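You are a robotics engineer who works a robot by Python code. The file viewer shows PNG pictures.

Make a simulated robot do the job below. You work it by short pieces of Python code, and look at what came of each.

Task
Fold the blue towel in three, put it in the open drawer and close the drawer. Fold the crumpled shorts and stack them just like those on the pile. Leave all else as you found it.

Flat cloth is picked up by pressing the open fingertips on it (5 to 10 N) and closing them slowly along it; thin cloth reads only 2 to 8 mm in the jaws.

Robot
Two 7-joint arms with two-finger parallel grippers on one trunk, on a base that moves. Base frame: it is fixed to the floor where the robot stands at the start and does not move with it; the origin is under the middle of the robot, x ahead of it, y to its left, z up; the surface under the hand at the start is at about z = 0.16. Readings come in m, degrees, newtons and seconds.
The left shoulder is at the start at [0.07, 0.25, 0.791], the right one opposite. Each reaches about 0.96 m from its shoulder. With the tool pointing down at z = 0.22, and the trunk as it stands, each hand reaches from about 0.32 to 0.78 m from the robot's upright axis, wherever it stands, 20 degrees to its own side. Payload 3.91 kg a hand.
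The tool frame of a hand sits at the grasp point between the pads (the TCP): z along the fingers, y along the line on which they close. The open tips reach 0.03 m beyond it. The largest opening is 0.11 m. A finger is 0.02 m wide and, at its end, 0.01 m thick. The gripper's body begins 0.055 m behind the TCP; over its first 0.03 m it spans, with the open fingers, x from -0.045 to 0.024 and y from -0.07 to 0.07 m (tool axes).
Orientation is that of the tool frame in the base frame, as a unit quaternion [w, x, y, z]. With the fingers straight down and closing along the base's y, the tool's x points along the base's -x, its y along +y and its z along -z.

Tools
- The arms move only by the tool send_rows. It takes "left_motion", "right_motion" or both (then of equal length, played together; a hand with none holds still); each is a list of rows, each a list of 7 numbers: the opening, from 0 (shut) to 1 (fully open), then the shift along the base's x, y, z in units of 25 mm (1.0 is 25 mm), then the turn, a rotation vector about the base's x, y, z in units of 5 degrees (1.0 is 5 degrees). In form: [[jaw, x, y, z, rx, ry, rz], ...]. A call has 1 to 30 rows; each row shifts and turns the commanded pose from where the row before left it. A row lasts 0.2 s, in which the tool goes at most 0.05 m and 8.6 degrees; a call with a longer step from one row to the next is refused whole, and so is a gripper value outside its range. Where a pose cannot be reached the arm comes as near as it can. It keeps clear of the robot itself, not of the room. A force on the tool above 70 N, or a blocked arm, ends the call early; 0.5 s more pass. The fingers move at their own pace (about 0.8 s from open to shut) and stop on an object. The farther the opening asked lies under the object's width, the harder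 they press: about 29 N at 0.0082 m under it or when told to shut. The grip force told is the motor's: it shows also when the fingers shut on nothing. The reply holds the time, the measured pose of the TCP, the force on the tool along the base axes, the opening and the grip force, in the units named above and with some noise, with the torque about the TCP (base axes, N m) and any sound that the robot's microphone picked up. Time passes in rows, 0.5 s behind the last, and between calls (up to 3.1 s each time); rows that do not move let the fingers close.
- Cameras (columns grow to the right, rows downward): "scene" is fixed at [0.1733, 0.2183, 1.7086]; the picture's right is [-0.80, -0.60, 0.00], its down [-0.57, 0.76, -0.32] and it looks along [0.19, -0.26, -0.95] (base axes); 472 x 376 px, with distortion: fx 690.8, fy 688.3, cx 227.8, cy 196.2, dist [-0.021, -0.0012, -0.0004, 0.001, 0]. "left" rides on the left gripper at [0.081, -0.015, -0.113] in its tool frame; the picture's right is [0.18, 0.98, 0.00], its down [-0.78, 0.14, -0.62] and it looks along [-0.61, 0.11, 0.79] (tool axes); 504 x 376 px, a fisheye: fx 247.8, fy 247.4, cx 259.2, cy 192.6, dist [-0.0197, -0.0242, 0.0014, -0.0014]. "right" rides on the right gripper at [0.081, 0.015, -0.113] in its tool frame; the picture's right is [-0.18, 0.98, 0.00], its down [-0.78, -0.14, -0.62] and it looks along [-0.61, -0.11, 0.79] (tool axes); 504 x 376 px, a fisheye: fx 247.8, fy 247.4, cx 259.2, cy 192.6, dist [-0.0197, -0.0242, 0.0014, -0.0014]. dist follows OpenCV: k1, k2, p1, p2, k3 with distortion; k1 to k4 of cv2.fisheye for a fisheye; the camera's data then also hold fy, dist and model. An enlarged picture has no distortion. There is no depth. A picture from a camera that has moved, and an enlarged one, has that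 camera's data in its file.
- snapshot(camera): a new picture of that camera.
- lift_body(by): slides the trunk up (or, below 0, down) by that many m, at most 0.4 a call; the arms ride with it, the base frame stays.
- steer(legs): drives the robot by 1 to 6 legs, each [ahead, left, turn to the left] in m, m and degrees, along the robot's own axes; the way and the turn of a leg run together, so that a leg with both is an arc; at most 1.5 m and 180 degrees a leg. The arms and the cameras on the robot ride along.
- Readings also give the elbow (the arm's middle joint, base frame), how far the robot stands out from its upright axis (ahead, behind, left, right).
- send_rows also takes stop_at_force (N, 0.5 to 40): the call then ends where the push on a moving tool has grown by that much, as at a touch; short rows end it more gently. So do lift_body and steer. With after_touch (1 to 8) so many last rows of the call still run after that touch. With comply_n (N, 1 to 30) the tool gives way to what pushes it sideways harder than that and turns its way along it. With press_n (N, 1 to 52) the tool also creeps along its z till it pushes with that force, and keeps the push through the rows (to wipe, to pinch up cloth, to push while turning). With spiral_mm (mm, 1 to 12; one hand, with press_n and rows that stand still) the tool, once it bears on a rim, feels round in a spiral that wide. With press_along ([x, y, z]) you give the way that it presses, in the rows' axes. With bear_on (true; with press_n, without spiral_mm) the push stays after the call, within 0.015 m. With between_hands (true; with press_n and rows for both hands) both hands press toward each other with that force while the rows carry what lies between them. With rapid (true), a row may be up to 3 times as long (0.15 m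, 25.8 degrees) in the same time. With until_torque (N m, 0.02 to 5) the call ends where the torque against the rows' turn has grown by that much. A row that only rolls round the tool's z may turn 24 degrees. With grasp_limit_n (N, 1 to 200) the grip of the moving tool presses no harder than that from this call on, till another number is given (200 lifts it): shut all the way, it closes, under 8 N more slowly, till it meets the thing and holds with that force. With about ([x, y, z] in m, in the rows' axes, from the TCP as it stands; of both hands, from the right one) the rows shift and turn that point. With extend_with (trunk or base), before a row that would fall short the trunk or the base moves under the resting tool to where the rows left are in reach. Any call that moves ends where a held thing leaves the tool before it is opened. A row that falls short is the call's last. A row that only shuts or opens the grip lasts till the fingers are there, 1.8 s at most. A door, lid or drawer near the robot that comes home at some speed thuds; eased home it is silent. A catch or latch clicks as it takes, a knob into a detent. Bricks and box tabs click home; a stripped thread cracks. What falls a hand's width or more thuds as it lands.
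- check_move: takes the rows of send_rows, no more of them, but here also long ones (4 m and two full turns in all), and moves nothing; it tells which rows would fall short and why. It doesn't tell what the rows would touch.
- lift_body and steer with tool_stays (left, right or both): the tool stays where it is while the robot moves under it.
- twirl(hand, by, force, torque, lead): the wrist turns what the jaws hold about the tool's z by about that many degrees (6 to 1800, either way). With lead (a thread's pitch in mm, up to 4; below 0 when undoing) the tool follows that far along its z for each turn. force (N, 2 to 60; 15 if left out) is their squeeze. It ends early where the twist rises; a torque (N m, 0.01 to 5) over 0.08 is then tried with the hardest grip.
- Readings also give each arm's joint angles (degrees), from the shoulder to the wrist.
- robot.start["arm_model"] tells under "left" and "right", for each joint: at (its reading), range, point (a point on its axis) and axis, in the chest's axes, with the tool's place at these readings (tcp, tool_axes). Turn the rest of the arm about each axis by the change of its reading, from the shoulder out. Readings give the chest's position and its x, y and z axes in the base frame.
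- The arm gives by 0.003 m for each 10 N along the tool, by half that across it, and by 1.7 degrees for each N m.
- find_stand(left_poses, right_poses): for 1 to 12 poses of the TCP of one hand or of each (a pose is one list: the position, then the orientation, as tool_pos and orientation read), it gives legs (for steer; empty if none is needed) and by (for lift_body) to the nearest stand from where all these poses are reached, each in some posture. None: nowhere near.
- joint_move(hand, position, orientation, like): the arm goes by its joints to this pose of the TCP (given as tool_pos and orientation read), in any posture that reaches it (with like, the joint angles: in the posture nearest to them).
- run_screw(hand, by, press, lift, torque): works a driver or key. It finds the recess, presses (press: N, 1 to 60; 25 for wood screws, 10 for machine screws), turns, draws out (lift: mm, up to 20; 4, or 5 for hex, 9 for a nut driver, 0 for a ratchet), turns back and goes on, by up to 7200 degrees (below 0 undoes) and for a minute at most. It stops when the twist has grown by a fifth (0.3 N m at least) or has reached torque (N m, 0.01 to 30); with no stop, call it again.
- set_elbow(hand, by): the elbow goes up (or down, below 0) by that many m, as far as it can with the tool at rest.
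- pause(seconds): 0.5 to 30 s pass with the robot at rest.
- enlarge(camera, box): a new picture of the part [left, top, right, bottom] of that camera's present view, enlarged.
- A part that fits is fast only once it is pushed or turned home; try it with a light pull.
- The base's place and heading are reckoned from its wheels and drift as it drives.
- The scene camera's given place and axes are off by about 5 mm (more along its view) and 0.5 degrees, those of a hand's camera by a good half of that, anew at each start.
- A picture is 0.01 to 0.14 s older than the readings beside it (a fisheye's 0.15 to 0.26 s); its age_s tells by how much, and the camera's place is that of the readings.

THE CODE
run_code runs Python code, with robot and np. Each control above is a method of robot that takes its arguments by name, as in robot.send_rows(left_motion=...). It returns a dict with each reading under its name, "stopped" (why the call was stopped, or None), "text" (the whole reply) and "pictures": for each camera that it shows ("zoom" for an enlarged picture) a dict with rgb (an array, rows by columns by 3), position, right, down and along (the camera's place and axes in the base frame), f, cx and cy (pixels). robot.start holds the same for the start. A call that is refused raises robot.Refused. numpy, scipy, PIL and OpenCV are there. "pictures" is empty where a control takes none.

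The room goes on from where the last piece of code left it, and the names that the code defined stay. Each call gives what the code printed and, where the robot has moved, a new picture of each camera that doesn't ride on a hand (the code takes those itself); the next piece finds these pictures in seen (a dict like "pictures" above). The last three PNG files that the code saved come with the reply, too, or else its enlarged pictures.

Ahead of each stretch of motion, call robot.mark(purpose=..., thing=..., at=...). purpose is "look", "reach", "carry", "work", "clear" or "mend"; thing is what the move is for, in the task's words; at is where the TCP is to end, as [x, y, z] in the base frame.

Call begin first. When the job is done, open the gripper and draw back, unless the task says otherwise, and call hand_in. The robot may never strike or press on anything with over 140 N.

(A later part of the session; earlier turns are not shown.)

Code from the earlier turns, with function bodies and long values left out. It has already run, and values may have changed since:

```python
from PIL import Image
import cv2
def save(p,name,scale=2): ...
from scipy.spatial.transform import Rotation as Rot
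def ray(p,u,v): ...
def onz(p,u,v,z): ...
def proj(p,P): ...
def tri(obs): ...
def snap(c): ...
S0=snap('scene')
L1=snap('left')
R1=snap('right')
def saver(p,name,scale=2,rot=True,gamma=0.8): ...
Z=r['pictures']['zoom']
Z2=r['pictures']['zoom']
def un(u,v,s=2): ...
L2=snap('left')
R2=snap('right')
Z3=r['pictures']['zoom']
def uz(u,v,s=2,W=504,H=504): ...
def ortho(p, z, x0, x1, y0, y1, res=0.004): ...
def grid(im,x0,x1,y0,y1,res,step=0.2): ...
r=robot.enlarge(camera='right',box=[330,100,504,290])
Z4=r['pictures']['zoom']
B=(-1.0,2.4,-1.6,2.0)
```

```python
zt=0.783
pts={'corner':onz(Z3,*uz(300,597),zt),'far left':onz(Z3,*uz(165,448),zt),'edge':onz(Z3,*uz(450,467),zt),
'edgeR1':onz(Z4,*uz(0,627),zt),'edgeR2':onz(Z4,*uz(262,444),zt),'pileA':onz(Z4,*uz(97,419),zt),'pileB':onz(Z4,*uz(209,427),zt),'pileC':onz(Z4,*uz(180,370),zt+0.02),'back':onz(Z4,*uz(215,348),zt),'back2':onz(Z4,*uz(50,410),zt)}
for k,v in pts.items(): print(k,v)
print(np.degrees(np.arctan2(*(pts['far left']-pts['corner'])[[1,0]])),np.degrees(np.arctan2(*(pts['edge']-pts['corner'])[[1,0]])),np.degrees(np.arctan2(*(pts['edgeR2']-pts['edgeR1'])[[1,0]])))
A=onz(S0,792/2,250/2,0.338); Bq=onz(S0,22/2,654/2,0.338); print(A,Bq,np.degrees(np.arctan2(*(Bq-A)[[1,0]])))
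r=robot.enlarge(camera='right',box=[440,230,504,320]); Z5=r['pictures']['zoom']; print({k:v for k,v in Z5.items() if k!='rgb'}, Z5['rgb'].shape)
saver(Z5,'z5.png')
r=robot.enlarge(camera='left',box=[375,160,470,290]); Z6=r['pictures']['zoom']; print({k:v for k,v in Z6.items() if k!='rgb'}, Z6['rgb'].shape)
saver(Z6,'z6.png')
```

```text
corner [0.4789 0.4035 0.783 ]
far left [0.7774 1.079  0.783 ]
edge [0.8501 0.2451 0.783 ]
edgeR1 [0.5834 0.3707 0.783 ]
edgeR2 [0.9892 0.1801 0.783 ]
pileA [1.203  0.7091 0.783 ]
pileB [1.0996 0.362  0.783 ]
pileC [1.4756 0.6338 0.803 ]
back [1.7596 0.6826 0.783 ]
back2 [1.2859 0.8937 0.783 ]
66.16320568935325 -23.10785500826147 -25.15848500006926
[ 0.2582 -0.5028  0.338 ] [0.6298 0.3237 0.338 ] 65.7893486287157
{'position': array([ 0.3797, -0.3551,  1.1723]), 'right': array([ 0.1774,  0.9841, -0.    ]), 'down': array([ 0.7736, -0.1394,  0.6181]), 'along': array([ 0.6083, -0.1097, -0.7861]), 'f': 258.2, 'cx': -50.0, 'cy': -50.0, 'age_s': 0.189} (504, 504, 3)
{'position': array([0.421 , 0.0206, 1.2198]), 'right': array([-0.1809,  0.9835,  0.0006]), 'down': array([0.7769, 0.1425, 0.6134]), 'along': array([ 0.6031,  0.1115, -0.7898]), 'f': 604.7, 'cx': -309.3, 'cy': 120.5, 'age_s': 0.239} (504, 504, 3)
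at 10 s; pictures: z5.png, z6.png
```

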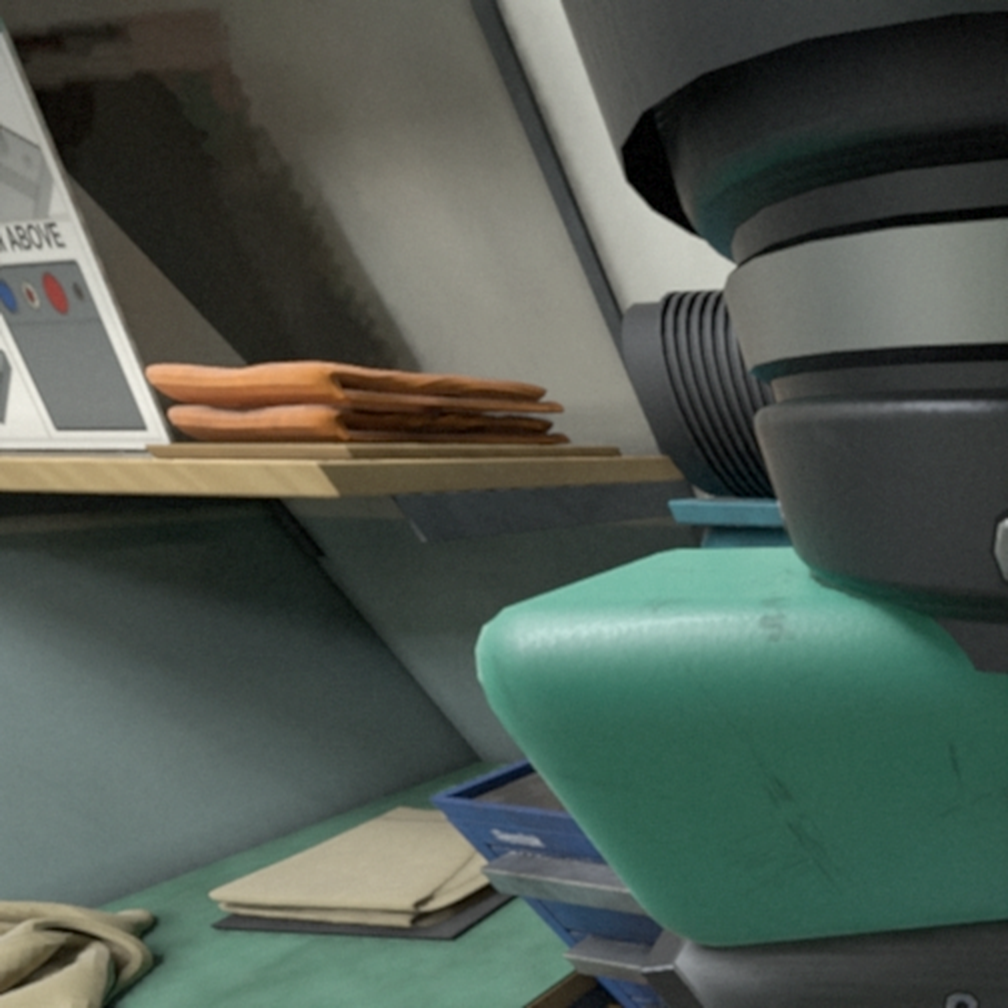

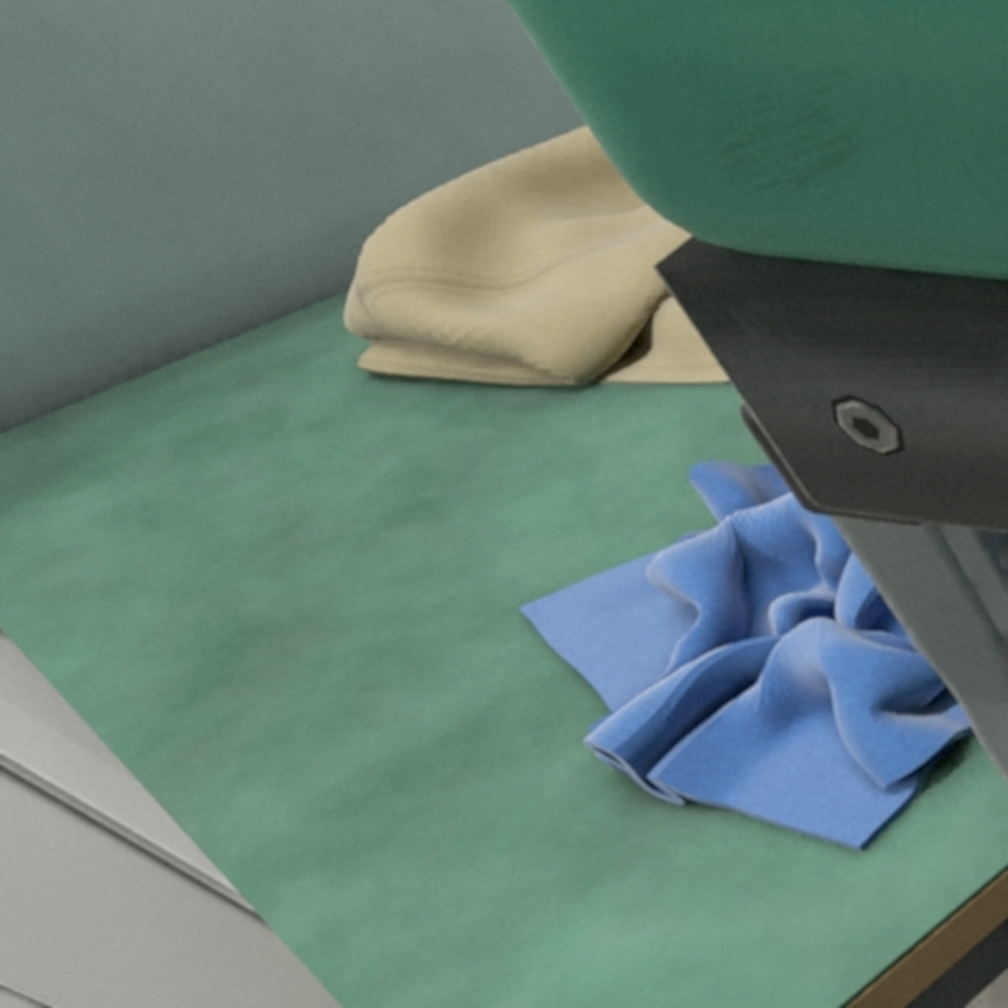

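```python
TH=np.radians(-24.0)
eU=np.array([np.cos(TH),np.sin(TH),0]); eW=np.array([-np.sin(TH),np.cos(TH),0]); eZ=np.array([0,0,1.])
RM=np.stack([eU,eW,eZ],1)
def rm(P): return np.array(P)@RM      # base -> room
def bs(Q): return np.array(Q)@RM.T    # room -> base
x,e=tri([(Z,*uz(520,55)),(Z3,*uz(317,236))]); print('shelf left corner',rm(x),e)
x,e=tri([(Z2,*uz(225,24)),(Z3,*uz(317,236))]); print('shelf left corner',rm(x),e)
zs=x[2]
for n,uv in [('shelf corner top',(322,462)),('shelf back',(665,457)),('left',(0,455))]:
    d=ray(Z5,*uz(*uv))[0]; print(n,rm(Z5['position']),rm(d))
for n,uv in [('shelf corner bot',(338,497)),('shelf back',(680,478)),('left',(0,490))]:
    d=ray(Z5,*uz(*uv))[0]; print(n,rm(d))
for k,v in pts.items(): print(k,rm(v))
r=robot.enlarge(camera='left',box=[400,330,460,376]); Z7=r['pictures']['zoom']; print({k:v for k,v in Z7.items() if k!='rgb'}, Z7['rgb'].shape)
saver(Z7,'z7.png')
r=robot.enlarge(camera='right',box=[450,280,490,320]); Z8=r['pictures']['zoom']; print({k:v for k,v in Z8.items() if k!='rgb'}, Z8['rgb'].shape)
saver(Z8,'z8.png')
```

```text
shelf left corner [0.963  1.3077 1.1522] [0.0043, 0.0043]
shelf left corner [0.964  1.3091 1.1521] [0.004, 0.004]
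shelf corner top [ 0.4913 -0.17    1.1723] [ 0.54    0.8416 -0.0064]
shelf back [ 0.4913 -0.17    1.1723] [ 0.7453  0.6667 -0.0044]
left [ 0.4913 -0.17    1.1723] [ 0.3929  0.9196 -0.0021]
shelf corner bot [ 0.5342  0.8449 -0.0261]
shelf back [ 0.7491  0.6621 -0.0187]
left [ 0.378   0.9256 -0.018 ]
corner [0.2734 0.5634 0.783 ]
far left [0.2713 1.302  0.783 ]
edge [0.6769 0.5697 0.783 ]
edgeR1 [0.3822 0.5759 0.783 ]
edgeR2 [0.8304 0.5669 0.783 ]
pileA [0.8105 1.1371 0.783 ]
pileB [0.8573 0.7779 0.783 ]
pileC [1.0903 1.1792 0.803 ]
back [1.3298 1.3392 0.783 ]
back2 [0.8113 1.3394 0.783 ]
{'position': array([0.421 , 0.0206, 1.2198]), 'right': array([-0.1809,  0.9835,  0.0006]), 'down': array([0.7769, 0.1425, 0.6134]), 'along': array([ 0.6031,  0.1115, -0.7898]), 'f': 358.7, 'cx': -265.5, 'cy': -265.5, 'age_s': 0.239} (504, 504, 3)
{'position': array([ 0.3797, -0.3551,  1.1723]), 'right': array([ 0.1774,  0.9841, -0.    ]), 'down': array([ 0.7736, -0.1394,  0.6181]), 'along': array([ 0.6083, -0.1097, -0.7861]), 'f': 305.8, 'cx': -152.0, 'cy': -152.0, 'age_s': 0.189} (504, 504, 3)
at 10 s; pictures: z7.png, z8.png
```

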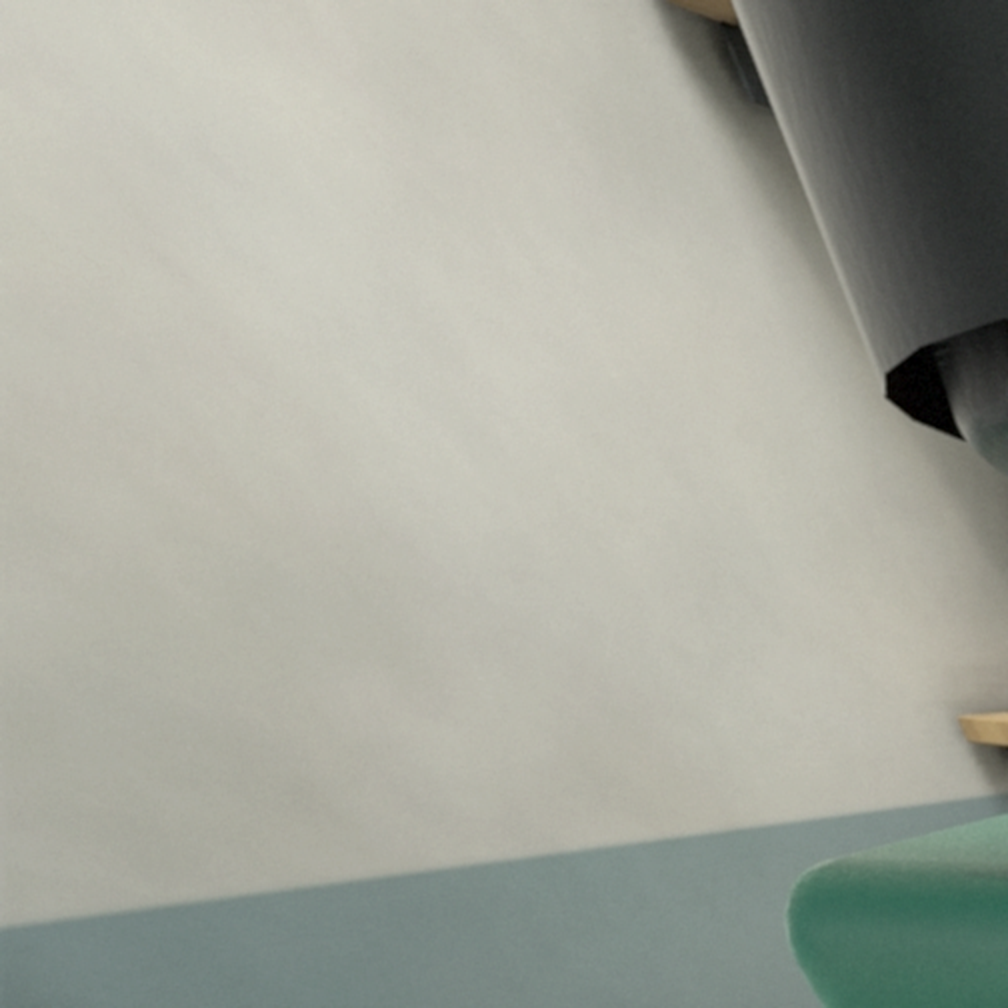

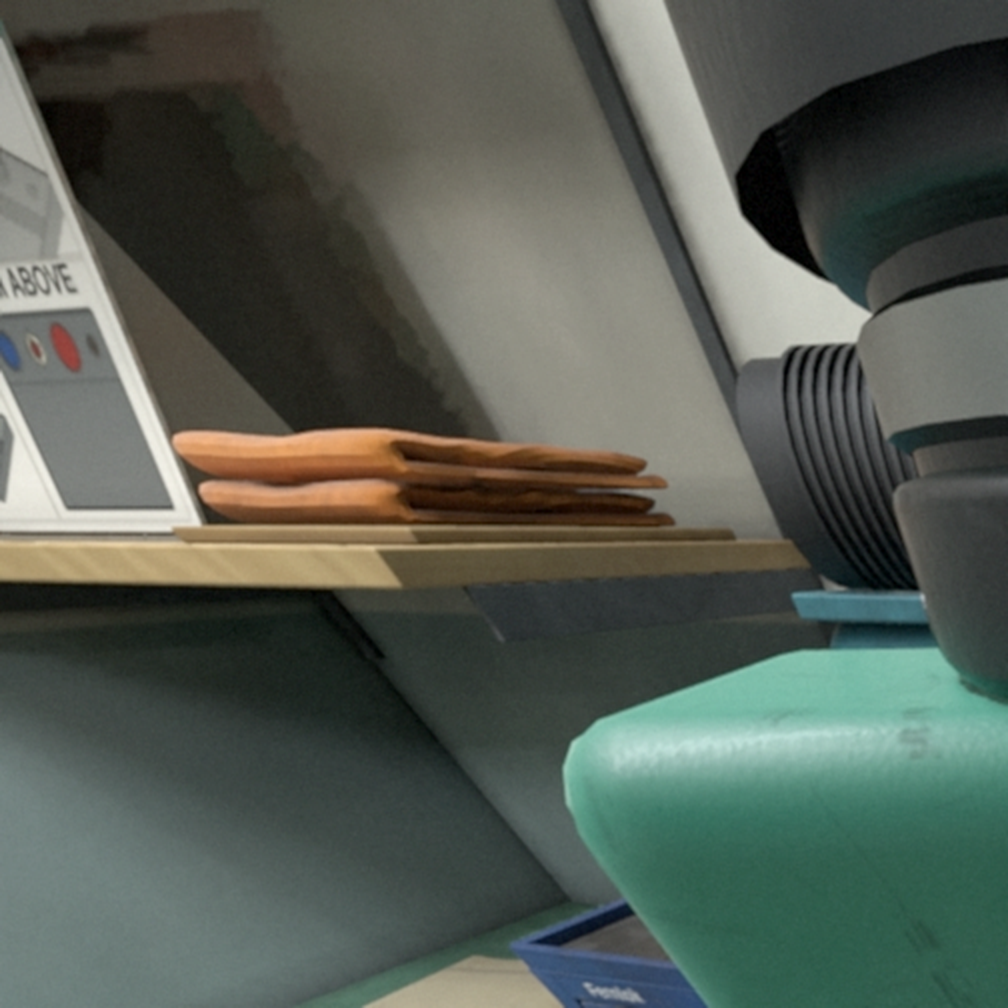

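```python
def leg_to(U,W,hd,cur):
    # hd: heading in base frame deg
    x,y,h=cur; T=bs([U,W,0]); d=np.array([T[0]-x,T[1]-y]); th=np.radians(hd-h); a=-(np.radians(h)+th/2)
    v=np.array([[np.cos(a),-np.sin(a)],[np.sin(a),np.cos(a)]])@d/np.sinc(th/2/np.pi)
    return [float(v[0]),float(v[1]),float(hd-h)]
leg=leg_to(-0.07,0.67,-24,[0.0018,0.001,0.2]); print(leg)
robot.mark(purpose="reach",thing="blue towel",at=list(bs([0.43,0.705,1.107])))
r=robot.steer(legs=[leg]); print(r['text']); ST=r
L3=snap('left'); R3=snap('right')
saver(L3,'left.png'); saver(R3,'right.png')
def wide(c): return robot.enlarge(camera=c,box=[330,100,504,290])['pictures']['zoom']
ZL3=wide('left'); ZR3=wide('right'); saver(ZL3,'z3.png')
```

```text
[0.07097086212481962, 0.673432984492957, -24.2]
t: 13.7
left_tool_pos: [0.6765, 0.4607, 1.1079]
left_orientation: [-0.001, 0.211, 0.977, 0.001]
left_ft_force: [0.1, -0.2, 0.3]
left_wrist_torque: [0.01, 0.02, -0.01]
left_opening: 0.1099
left_gripper_force: 0.0
left_joint angles: [51.3, 22.0, -72.2, 102.5, 55.3, -98.0, 72.4]
left_elbow: [0.701, 0.832, 1.259]
right_tool_pos: [0.4735, 0.1095, 1.0597]
right_orientation: [0.003, 0.212, 0.977, -0.001]
right_ft_force: [0.2, -0.2, 0.2]
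right_wrist_torque: [0.02, 0.03, 0.01]
right_opening: 0.1099
right_gripper_force: 0.1
right_joint angles: [7.4, 44.7, -18.5, 111.1, 45.1, -98.9, 27.9]
right_elbow: [0.1019, 0.1058, 1.2069]
trunk travel left (down, up): [-0.926, 0.014]
robot x, y, heading: [0.204, 0.6377, -24.5]
stands out: [0.55, 0.29, 0.45, 0.62]
chest position: [0.21, 0.633, 1.4904]
chest axes: [[0.9095, -0.4156, -0.0032], [0.4156, 0.9095, 0.0021], [0.0021, -0.0032, 1.0]]
at 14 s; pictures: scene, left.png, right.png, z3.png
```

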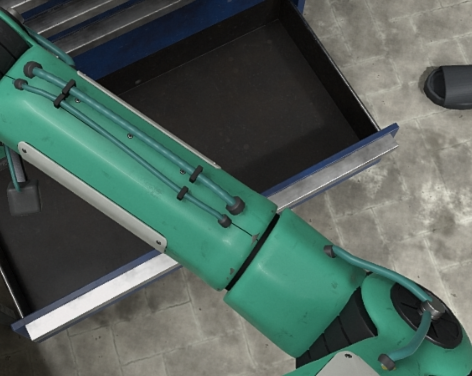

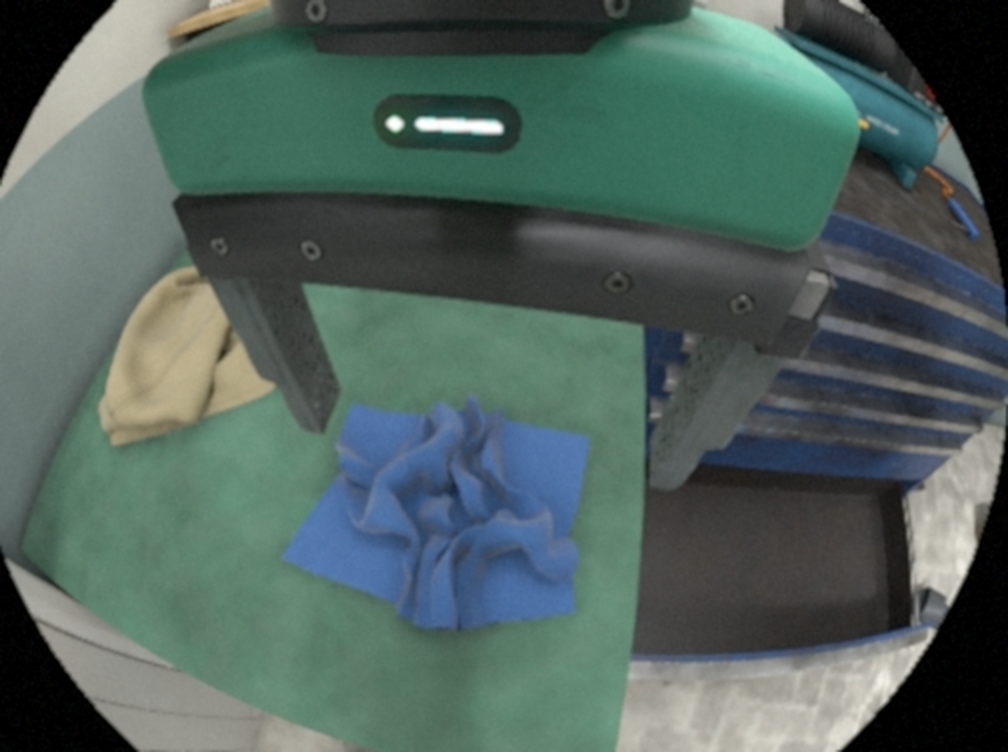

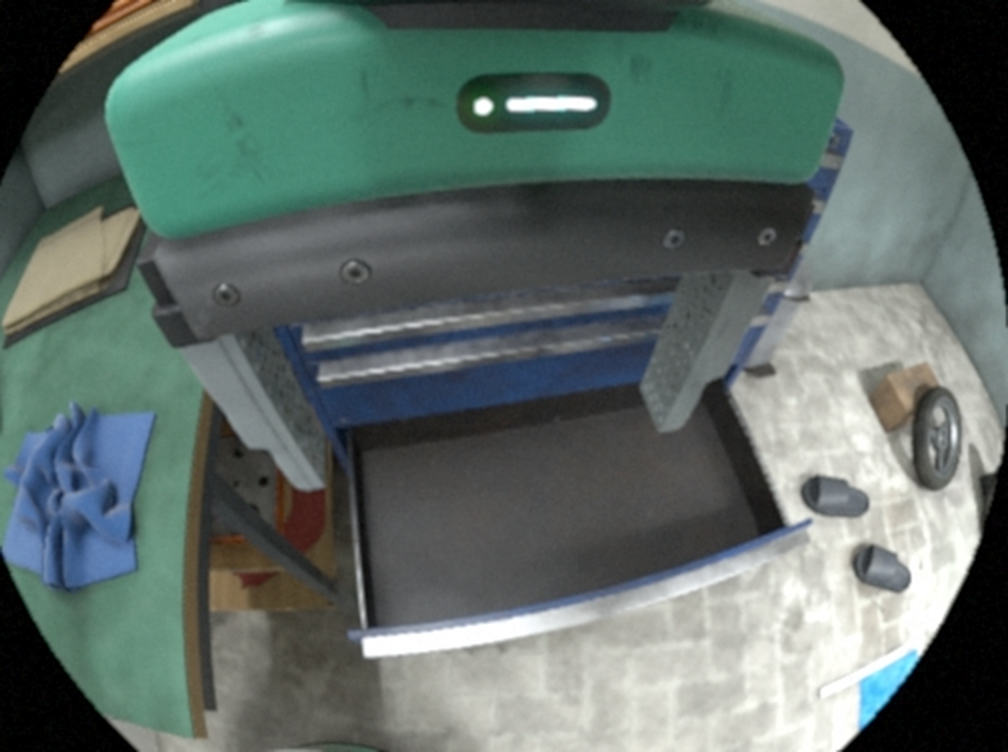

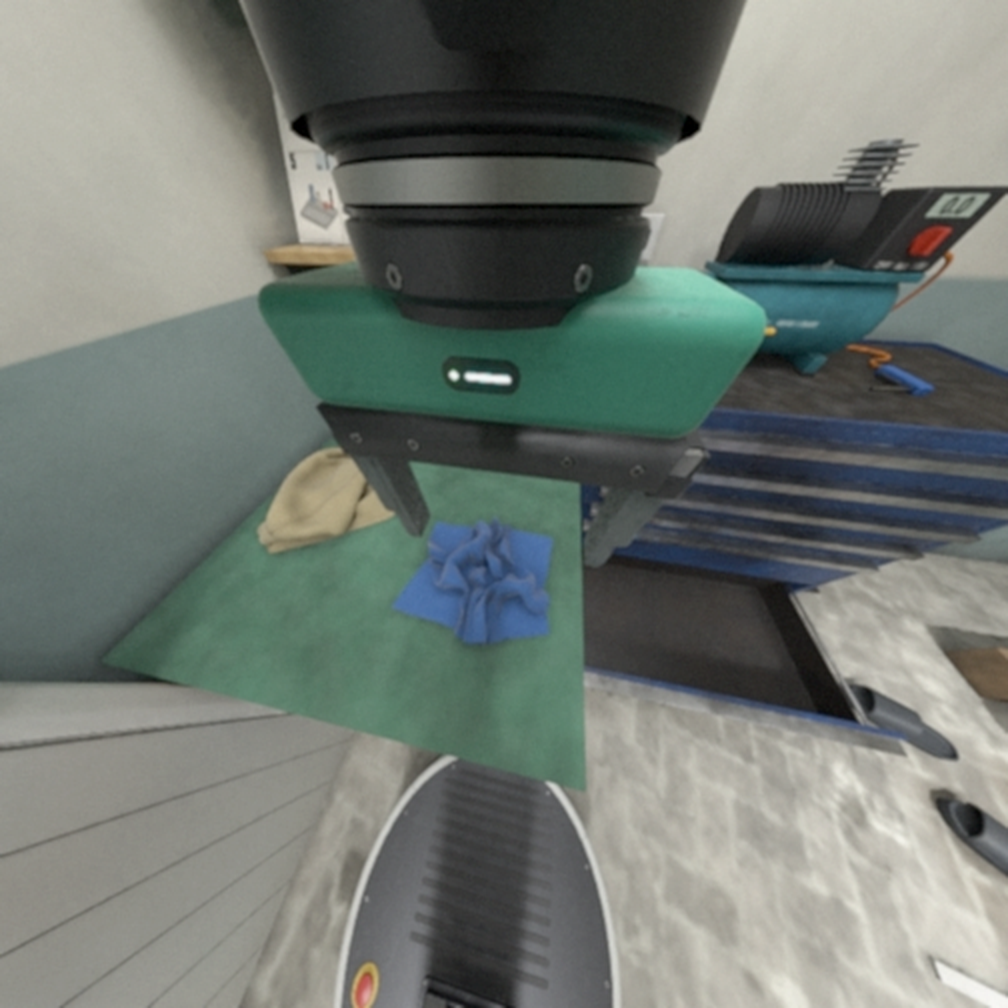

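```python
def top(p,z,U0,U1,W0,W1,res=0.001,step=0.1,g=True,gamma=0.8):
    Us=np.arange(U1,U0,-res); Ws=np.arange(W1,W0,-res)
    X,Y=np.meshgrid(Us,Ws,indexing='ij')
    P=bs(np.stack([X.ravel(),Y.ravel(),np.full(X.size,z)],1))
    uv=proj(p,P).astype(np.float32)
    im=cv2.remap(p['rgb'],uv[:,0].reshape(X.shape),uv[:,1].reshape(X.shape),cv2.INTER_CUBIC)
    im=(255*(im/255.)**gamma).astype(np.uint8)
    if g:
        o=im.copy()
        for x in np.arange(np.ceil(U0/step-1e-6)*step,U1,step):
            r=int(round((U1-x)/res)); cv2.line(o,(0,r),(o.shape[1],r),(255,255,0),1)
        for y in np.arange(np.ceil(W0/step-1e-6)*step,W1,step):
            c=int(round((W1-y)/res)); cv2.line(o,(c,0),(c,o.shape[0]),(255,255,0),1)
        im=cv2.addWeighted(im,0.7,o,0.3,0)
        for x in np.arange(np.ceil(U0/step-1e-6)*step,U1,step):
            r=int(round((U1-x)/res)); cv2.putText(im,'U%.2f'%x,(2,r-2),0,0.45,(255,0,0),1)
        for y in np.arange(np.ceil(W0/step-1e-6)*step,W1,step):
            c=int(round((W1-y)/res)); cv2.putText(im,'W%.2f'%y,(c+2,12),0,0.45,(255,0,0),1)
    return im
def sv(im,n): Image.fromarray(im).save(n)
def zoom_at(c,p,P,m=6):
    uv=proj(p,P); l,t=uv.min(0)-m; r_,b=uv.max(0)+m
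    box=[int(max(0,l)),int(max(0,t)),int(min(504,r_)),int(min(376,b))]
    return robot.enlarge(camera=c,box=box)['pictures']['zoom']
def rect(U0,U1,W0,W1,z): return bs(np.array([[U0,W0,z],[U0,W1,z],[U1,W0,z],[U1,W1,z]]))
ZT=zoom_at('left',L3,rect(0.42,0.72,0.6,0.92,zt))
sv(top(ZT,zt,0.38,0.76,0.56,0.96,res=0.0004,step=0.05),'t1.png')
sv(top(ZL3,zt,0.2,1.0,0.45,1.4,res=0.001),'t2.png')
ZP=zoom_at('right',R3,rect(0.8,1.15,0.75,1.18,zt))
sv(top(ZP,zt+0.01,0.7,1.35,0.55,1.3,res=0.0008),'t3.png')
for n,a,b in [('near right',(573,612),(135,568)),('far right',(589,436),(155,412)),('near left',(283,558),(3,552))]:
    x,e=tri([(L3,*uz(*a,H=376)),(R3,*uz(*b,H=376))]); print(n,rm(x),e)
```

```text
near right [0.4292 0.6226 0.7865] [0.0006, 0.0006]
far right [0.6106 0.6243 0.7865] [0.0005, 0.0005]
near left [0.4263 0.8902 0.7889] [0.0021, 0.0021]
at 14 s; pictures: t1.png, t2.png, t3.png
```

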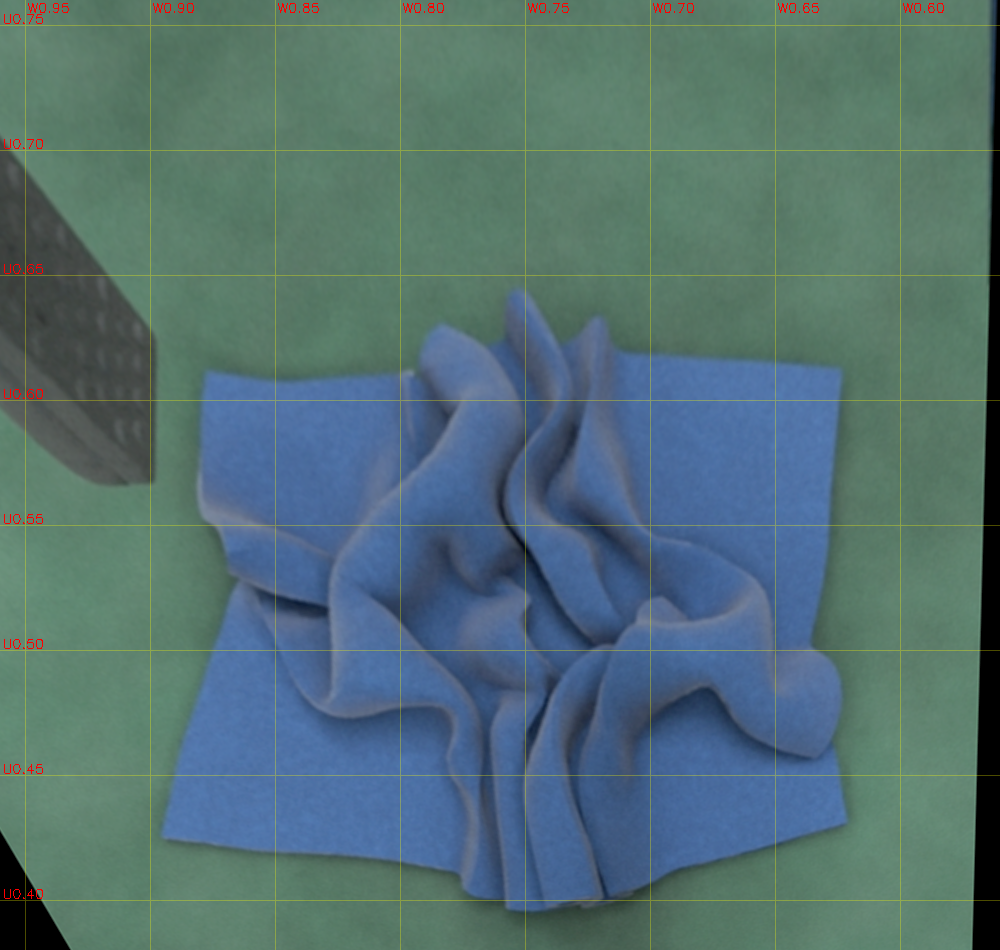

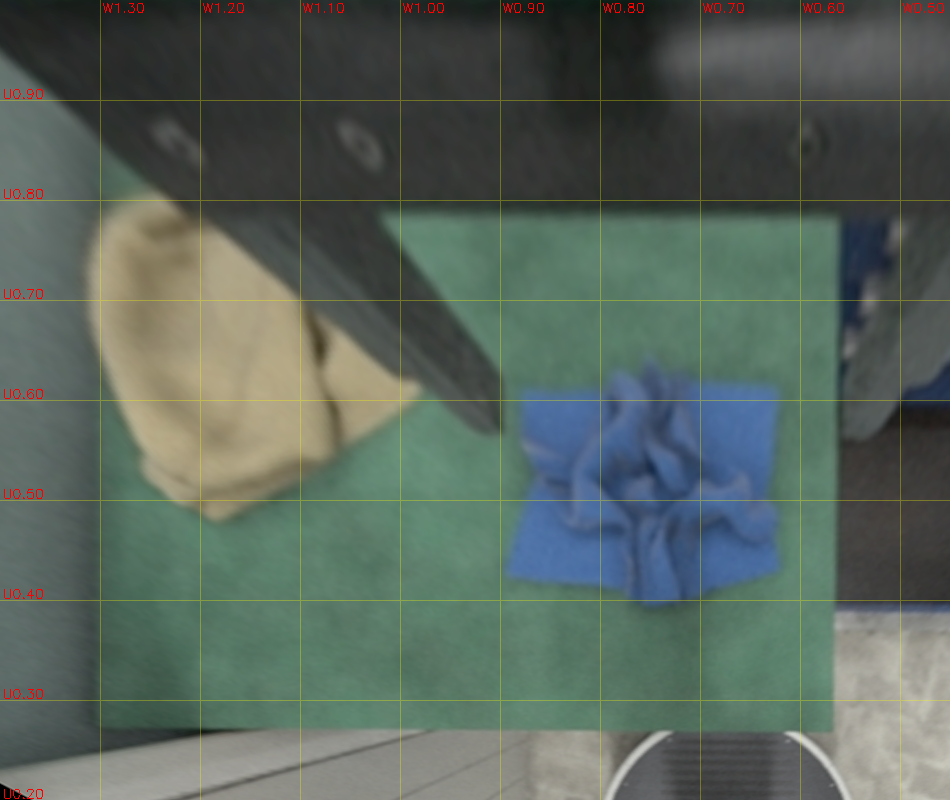

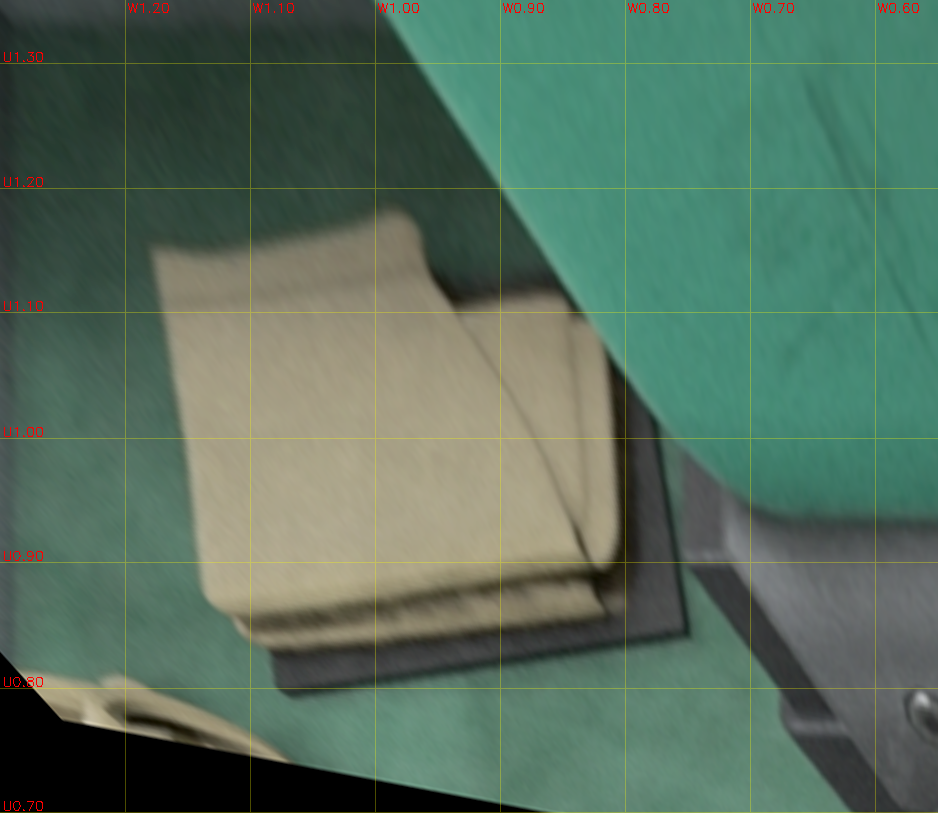

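```python
AM=robot.start['arm_model']
def q2R(q): return Rot.from_quat([q[1],q[2],q[3],q[0]])
def R2q(R): q=R.as_quat(); return [float(q[3]),float(q[0]),float(q[1]),float(q[2])]
RMr=Rot.from_matrix(RM); RDOWN=Rot.from_matrix(np.diag([-1.,1,-1]))
def ori(yaw=0,pitch=0,roll=0):
    # room-frame: yaw about z first, then tilt about W (pitch>0: fingers point to -U) and about U (roll>0: fingers point to +W)
    return RMr*Rot.from_euler('x',roll,degrees=True)*Rot.from_euler('y',pitch,degrees=True)*Rot.from_euler('z',yaw,degrees=True)*RDOWN
def fk(h,q,st=None):
    m=AM[h]; T=np.eye(4); pts=[]; axs=[]
    for i in range(7):
        a=np.array(m['axis'][i]); a/=np.linalg.norm(a); p=np.array(m['point'][i])
        pts.append(T[:3,:3]@p+T[:3,3]); axs.append(T[:3,:3]@a)
        Ri=Rot.from_rotvec(a*np.radians(q[i]-m['at'][i])).as_matrix(); Ti=np.eye(4); Ti[:3,:3]=Ri; Ti[:3,3]=p-Ri@p
        T=T@Ti
    tcp=T[:3,:3]@np.array(m['tcp'])+T[:3,3]; Rt=T[:3,:3]@np.array(m['tool_axes']).T
    pts=np.array(pts); axs=np.array(axs)
    if st is not None:
        C=np.array(st['chest axes']).T; c=np.array(st['chest position'])
        return pts@C.T+c, axs@C.T, C@tcp+c, C@Rt
    return pts,axs,tcp,Rt
def show(r=None):
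    r=r or ST
    print('t',r['t'],'stopped',r['stopped'],'base',rm([*r['robot x, y, heading'][:2],0])[:2],r['robot x, y, heading'][2]+24,'chest z',r['chest position'][2])
    for h in ('left','right'):
        R=(RMr.inv()*q2R(r[h+'_orientation'])).as_matrix()
        print(' ',h,'pos',rm(r[h+'_tool_pos']),'z',R[:,2].round(2),'x',R[:,0].round(2),'F',rm(r[h+'_ft_force']).round(1),'open',r[h+'_opening'],'grip',r[h+'_gripper_force'],'elbow',rm(r[h+'_elbow']).round(2),'q',r[h+'_joint angles'])
    for l in r['text'].split('\n'):
        if ':' not in l or not any(l.startswith(k) for k in ('t:','left_','right_','trunk','robot x','stands','chest')): print('  >',l)
for h in ('left','right'):
    p,a,t,R=fk(h,ST[h+'_joint angles'],ST); print(t,ST[h+'_tool_pos'],p[3],ST[h+'_elbow'],rm(p[1]),rm(p[5]))
    print(np.linalg.norm(p[3]-p[1]),np.linalg.norm(p[5]-p[3]))
show()
from scipy.interpolate import PchipInterpolator, CubicSpline
from scipy.spatial.transform import Slerp
def cur(h): return rm(ST[h+'_tool_pos']), q2R(ST[h+'_orientation'])
def poses2rows(h,P,Rs,J,start=None):
    p0,R0=start if start is not None else cur(h); rows=[]
    for p,R,j in zip(P,Rs,J):
        d=bs(np.array(p)-p0)/0.025; w=np.degrees((R*R0.inv()).as_rotvec())/5
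        rows.append([float(j)]+[float(x) for x in d]+[float(x) for x in w]); p0=np.array(p); R0=R
    return rows
def path(h,keys,jaw0,ease=True,start=None):
    # keys: list of (row number, pos(room), Rotation, jaw); smooth path through them
    p0,R0=start if start is not None else cur(h)
    ts=[0]+[k[0] for k in keys]; P=np.array([p0]+[k[1] for k in keys],float); Rs=Rot.concatenate([R0]+[k[2] for k in keys]); J=[jaw0]+[k[3] for k in keys]
    n=ts[-1]; t=np.arange(1,n+1.)
    if ease:
        tt=np.array([-1e3]+ts+[n+1e3]); PP=np.vstack([P[0],P,P[-1]]); Pi=PchipInterpolator(tt,PP)(t)
    else: Pi=np.stack([np.interp(t,ts,P[:,i]) for i in range(3)],1)
    Ri=Slerp(ts,Rs)(t); Ji=np.interp(t,ts,J)
    return poses2rows(h,Pi,Ri,Ji,start)
def mx(rows):
    a=np.array(rows); return round(float(np.linalg.norm(a[:,1:4],axis=1).max()*0.025),4), round(float(np.linalg.norm(a[:,4:],axis=1).max()*5),2)
def go(L=None,R=None,**kw):
    global ST
    a={}
    if L is not None: a['left_motion']=L
    if R is not None: a['right_motion']=R
    ST=robot.send_rows(**a,**kw); show(); return ST
def chk(L=None,R=None):
    a={}
    if L is not None: a['left_motion']=L; print('L',len(L),mx(L))
    if R is not None: a['right_motion']=R; print('R',len(R),mx(R))
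    r=robot.check_move(**a); print(r['text']); return r
Rr=path('right',[(12,[0.56,0.45,1.0],ori(90),0.7),(24,[0.595,0.65,0.88],ori(179),0.36)],1.0)
Lr=path('left',[(24,[0.38,0.72,0.92],ori(0),0.36)],1.0)
r=chk(Lr,Rr); print(r.keys())
```

```text
[0.6754 0.4619 1.1099] [0.6765, 0.4607, 1.1079] [0.7024 0.8293 1.2596] [0.701, 0.832, 1.259] [0.0043 0.9138 1.491 ] [0.4289 0.6966 1.2999]
0.4004791368006987 0.37055288479033394
[0.4728 0.1109 1.0621] [0.4735, 0.1095, 1.0597] [0.1038 0.1035 1.2061] [0.1019, 0.1058, 1.2069] [-0.0006  0.4139  1.4905] [0.3853 0.2935 1.2521]
0.4005615231500803 0.3705564157142806
t 13.7 stopped None base [-0.073   0.6655] -0.5 chest z 1.4904
  left pos [0.4306 0.696  1.1079] z [-0.  0. -1.] x [-1.    0.01  0.  ] F [ 0.2 -0.1  0.3] open 0.1099 grip 0.0 elbow [0.3  1.05 1.26] q [51.3, 22.0, -72.2, 102.5, 55.3, -98.0, 72.4]
  right pos [0.388  0.2926 1.0597] z [ 0.01 -0.   -1.  ] x [-1.    0.01 -0.01] F [ 0.3 -0.1  0.2] open 0.1099 grip 0.1 elbow [0.05 0.14 1.21] q [7.4, 44.7, -18.5, 111.1, 45.1, -98.9, 27.9]
L 24 (0.0122, 0.02)
R 24 (0.027, 7.54)
every row is in reach
dict_keys(['stopped', 'text', 'every row is in reach', 'pictures'])
at 14 s; pictures: scene
```

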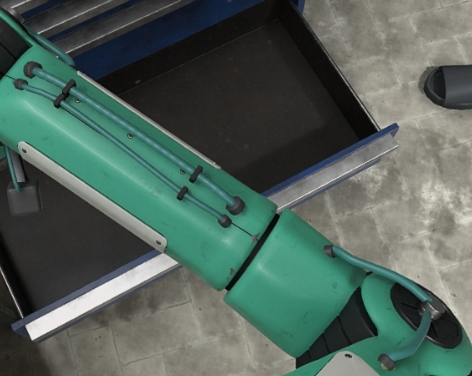

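```python
robot.mark(purpose="reach",thing="blue towel",at=list(bs([0.593,0.651,0.815])))
ST=robot.lift_body(by=-0.18); show()
Rr=path('right',[(12,[0.53,0.43,0.90],ori(90),0.7),(23,[0.594,0.651,0.865],ori(179.5),0.38)],1.0)
Lr=path('left',[(23,[0.37,0.74,0.92],ori(0),0.38)],1.0)
c=chk(Lr,Rr)
if c['every row is in reach'] or 'every row is in reach' in c['text']:
    go(Lr,Rr)
    L4=snap('left'); R4=snap('right')
    saver(R4,'right.png'); saver(L4,'left.png')
    sv(np.hstack([top(R4,zt+0.003,0.5,0.7,0.56,0.76,res=0.0004,step=0.02),top(L4,zt+0.003,0.36,0.56,0.56,0.76,res=0.0004,step=0.02)]),'t1.png')
```

```text
t 16.4 stopped None base [-0.0731  0.6656] -0.5 chest z 1.31
  left pos [0.4299 0.6978 0.9281] z [ 0.  0. -1.] x [-1.    0.01  0.  ] F [0.  0.2 0. ] open 0.1099 grip 0.0 elbow [0.3  1.05 1.08] q [51.4, 22.0, -72.2, 102.5, 55.3, -98.0, 72.5]
  right pos [0.3872 0.2939 0.8814] z [ 0.01 -0.   -1.  ] x [-1.    0.01 -0.01] F [-0.2 -0.4  0. ] open 0.1099 grip 0.0 elbow [0.05 0.14 1.03] q [7.4, 44.7, -18.3, 111.2, 45.2, -99.0, 27.9]
L 23 (0.0048, 0.02)
R 23 (0.0285, 8.14)
every row is in reach
t 22.1 stopped None base [-0.073   0.6657] -0.5 chest z 1.3102
  left pos [0.3694 0.7406 0.9204] z [ 0. -0. -1.] x [-1.  0. -0.] F [ 0.3 -0.1  0. ] open 0.0422 grip 0.1 elbow [0.27 1.09 1.07] q [46.4, 29.7, -72.7, 114.8, 53.2, -98.5, 77.0]
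  right pos [0.5935 0.6515 0.8652] z [-0. -0. -1.] x [ 1.   -0.01 -0.  ] F [-0.1  0.1 -0.1] open 0.0422 grip 0.0 elbow [0.33 0.39 1.09] q [56.4, 6.6, -69.5, 60.6, 53.5, -86.0, -130.9]
  > left joints allow a turn about the tool's z of: [270.0, -110.0]
  > right joints allow a turn about the tool's z of: [290.0, -40.0]
Traceback (most recent call last):
  File "code12", line 11, in <module>
    sv(np.hstack([top(R4,zt+0.003,0.5,0.7,0.56,0.76,res=0.0004,step=0.02),top(L4,zt+0.003,0.36,0.56,0.56,0.76,res=0.0004,step=0.02)]),'t1.png')
       ~~~~~~~~~^^^^^^^^^^^^^^^^^^^^^^^^^^^^^^^^^^^^^^^^^^^^^^^^^^^^^^^^^^^^^^^^^^^^^^^^^^^^^^^^^^^^^^^^^^^^^^^^^^^^^^^^^^^^^^^^^^^^^
ValueError: all the input array dimensions except for the concatenation axis must match exactly, but along dimension 0, the array at index 0 has size 500 and the array at index 1 has size 501
at 22 s; pictures: scene, right.png, left.png
```

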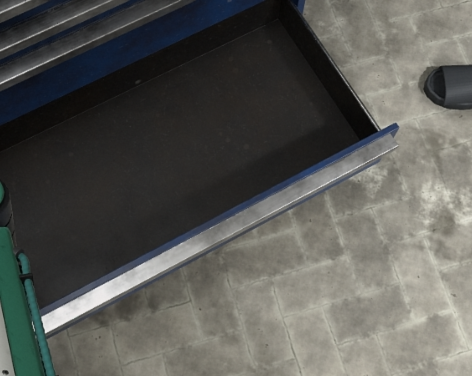

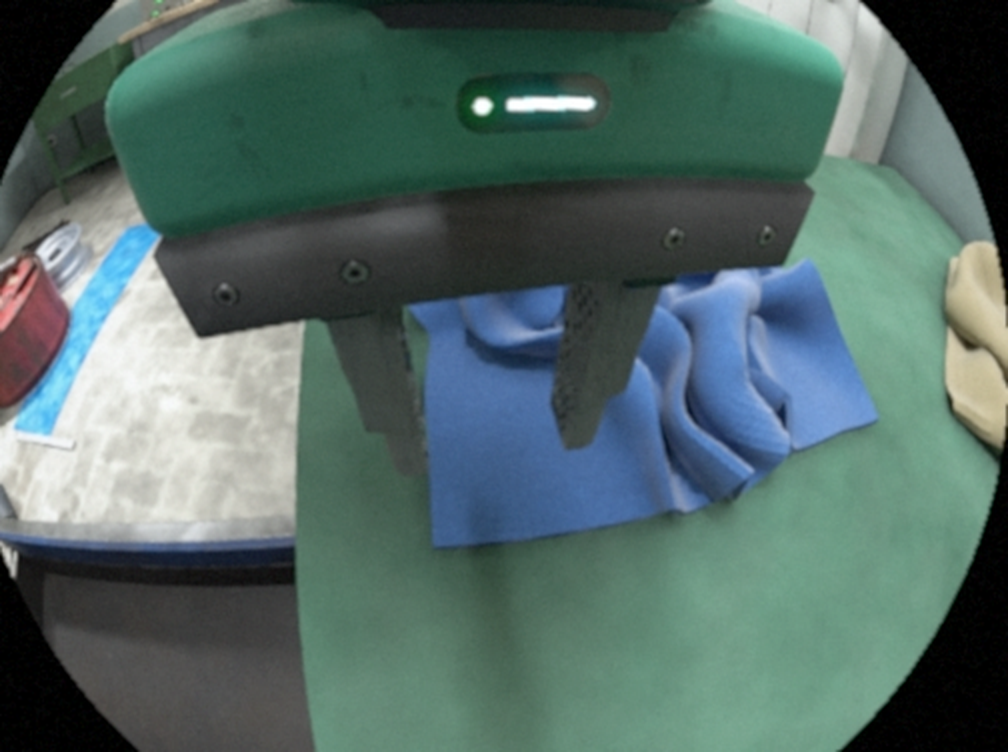

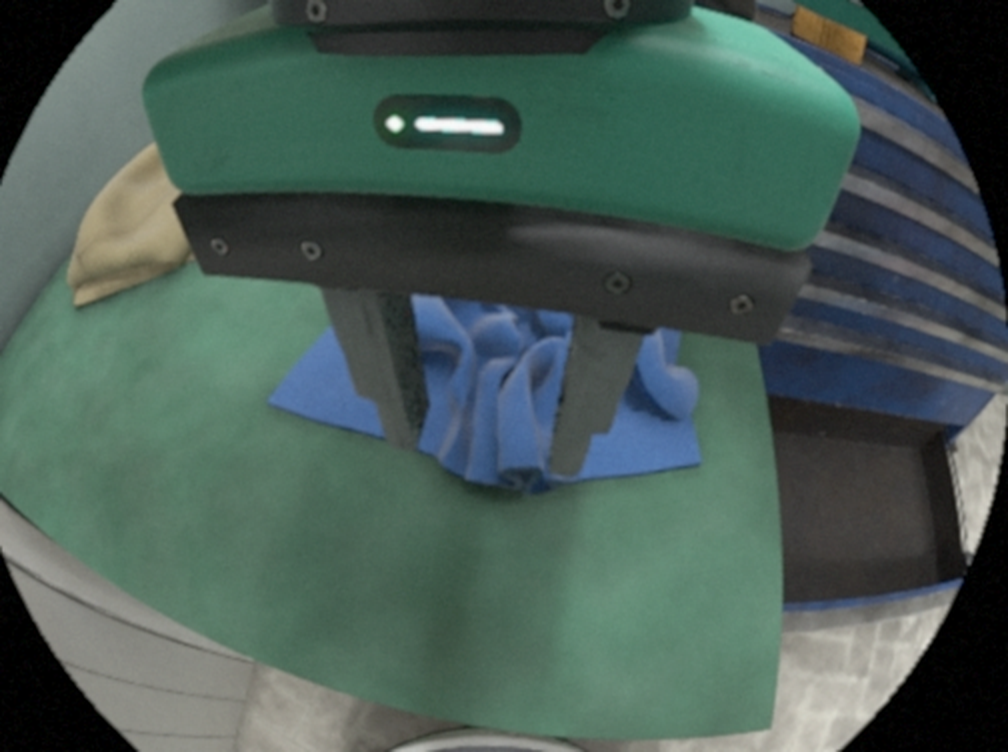

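```python
def top(p,z,U0,U1,W0,W1,res=0.001,step=0.1,g=True,gamma=0.8):
    Us=U1-res*np.arange(int(round((U1-U0)/res))); Ws=W1-res*np.arange(int(round((W1-W0)/res)))
    X,Y=np.meshgrid(Us,Ws,indexing='ij')
    P=bs(np.stack([X.ravel(),Y.ravel(),np.full(X.size,z)],1))
    uv=proj(p,P).astype(np.float32)
    im=cv2.remap(p['rgb'],uv[:,0].reshape(X.shape),uv[:,1].reshape(X.shape),cv2.INTER_CUBIC)
    im=(255*(im/255.)**gamma).astype(np.uint8)
    if g:
        o=im.copy()
        xs=np.arange(np.ceil(U0/step-1e-6)*step,U1,step); ys=np.arange(np.ceil(W0/step-1e-6)*step,W1,step)
        for x in xs:
            r=int(round((U1-x)/res)); cv2.line(o,(0,r),(o.shape[1],r),(255,255,0),1)
        for y in ys:
            c=int(round((W1-y)/res)); cv2.line(o,(c,0),(c,o.shape[0]),(255,255,0),1)
        im=cv2.addWeighted(im,0.7,o,0.3,0)
        for x in xs:
            r=int(round((U1-x)/res)); cv2.putText(im,'U%.2f'%x,(2,r-2),0,0.4,(255,0,0),1)
        for y in ys:
            c=int(round((W1-y)/res)); cv2.putText(im,'%.2f'%y,(c+2,12),0,0.4,(255,0,0),1)
    return im
def uf(u,v): return uz(u,v,2,504,376)
sv(np.hstack([top(R4,zt+0.003,0.5,0.7,0.56,0.76,res=0.0004,step=0.02),top(L4,zt+0.003,0.36,0.56,0.56,0.76,res=0.0004,step=0.02)]),'t1.png')
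x,e=tri([(R4,*uf(433,547)),(L3,*uf(589,436)),(R3,*uf(155,412))]); print(rm(x),e)
x,e=tri([(L4,*uf(700,463)),(L3,*uf(573,612)),(R3,*uf(135,568))]); print(rm(x),e)
print(rm(onz(R4,*uf(433,547),zt+0.003)),rm(onz(L4,*uf(700,463),zt+0.003)))
# where do the finger tips show?
for h,p in (('right',R4),('left',L4)):
    T=np.array(ST[h+'_tool_pos']); R=q2R(ST[h+'_orientation'])
    P=T+R.apply([[0.01,0.021,0.03],[0.01,-0.021,0.03],[0.01,0.031,0.03],[0.01,-0.031,0.03]])
    uv=proj(p,P); print(h,(np.array([503.5,375.5])-uv)*2)
```

```text
[0.6113 0.6242 0.7856] [0.0007, 0.0003, 0.001]
[0.4296 0.6233 0.7853] [0.0008, 0.001, 0.0006]
[0.6119 0.6236 0.786 ] [0.4293 0.6244 0.786 ]
right [[434.5843 473.4535]
 [561.9245 452.655 ]
 [403.8521 477.7578]
 [590.5659 447.3155]]
left [[419.8101 451.8271]
 [548.0925 472.6836]
 [390.8635 446.4586]
 [578.9311 476.9858]]
at 22 s; pictures: t1.png
```

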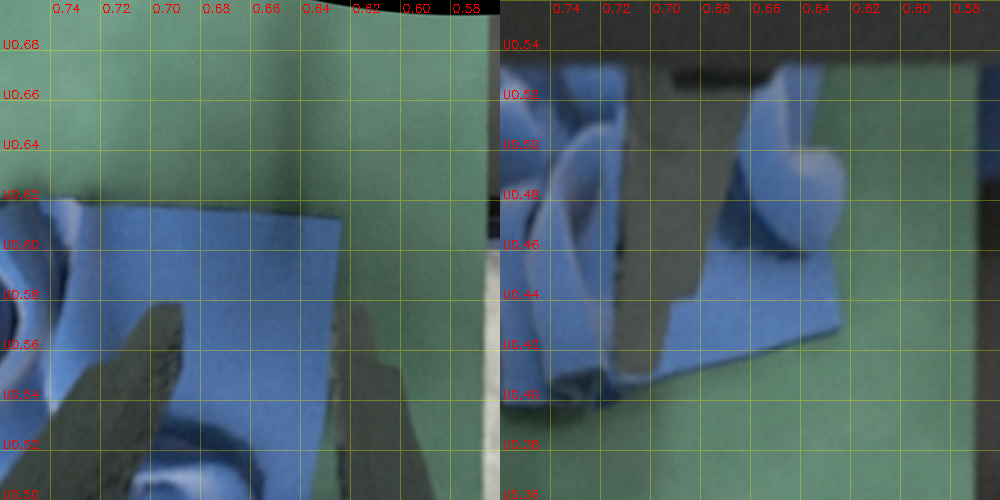

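```python
go(R=path('right',[(4,[0.595,0.652,0.818],ori(179.5),0.38)],0.38))
def still(js): return [[float(j),0,0,0,0,0,0] for j in js]
go(R=still([0.38]*4+list(np.linspace(0.38,0,8)[1:])+[0]),press_n=7)
R5=snap('right'); saver(R5,'right.png')
```

```text
t 23.3 stopped None base [-0.0731  0.6656] -0.5 chest z 1.3102
  left pos [0.3695 0.7406 0.9204] z [ 0. -0. -1.] x [-1.  0. -0.] F [-0.   0.1  0.2] open 0.0422 grip 0.1 elbow [0.27 1.09 1.07] q [46.4, 29.7, -72.7, 114.8, 53.2, -98.5, 77.0]
  right pos [0.5956 0.6522 0.8172] z [-0. -0. -1.] x [ 1.   -0.01 -0.  ] F [-0.1  0.1 -0.1] open 0.0422 grip 0.0 elbow [0.33 0.4  1.08] q [54.3, 4.0, -70.4, 53.2, 52.1, -80.6, -133.9]
  > right joints allow a turn about the tool's z of: [300.0, -40.0]
t 27.1 stopped None base [-0.0731  0.6657] -0.5 chest z 1.31
  left pos [0.3694 0.7406 0.9208] z [ 0. -0. -1.] x [-1.  0. -0.] F [ 0.2 -0.1  0.1] open 0.0422 grip 0.0 elbow [0.27 1.09 1.07] q [46.5, 29.6, -72.7, 114.7, 53.2, -98.5, 76.9]
  right pos [0.5955 0.6534 0.8135] z [ 0.    0.01 -1.  ] x [ 1. -0.  0.] F [-1.4  0.8  6.8] open 0.01 grip 24.0 elbow [0.33 0.41 1.08] q [54.1, 3.8, -70.4, 52.5, 52.0, -79.8, -134.5]
  > right joints allow a turn about the tool's z of: [310.0, -40.0]
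at 27 s; pictures: scene, right.png
```

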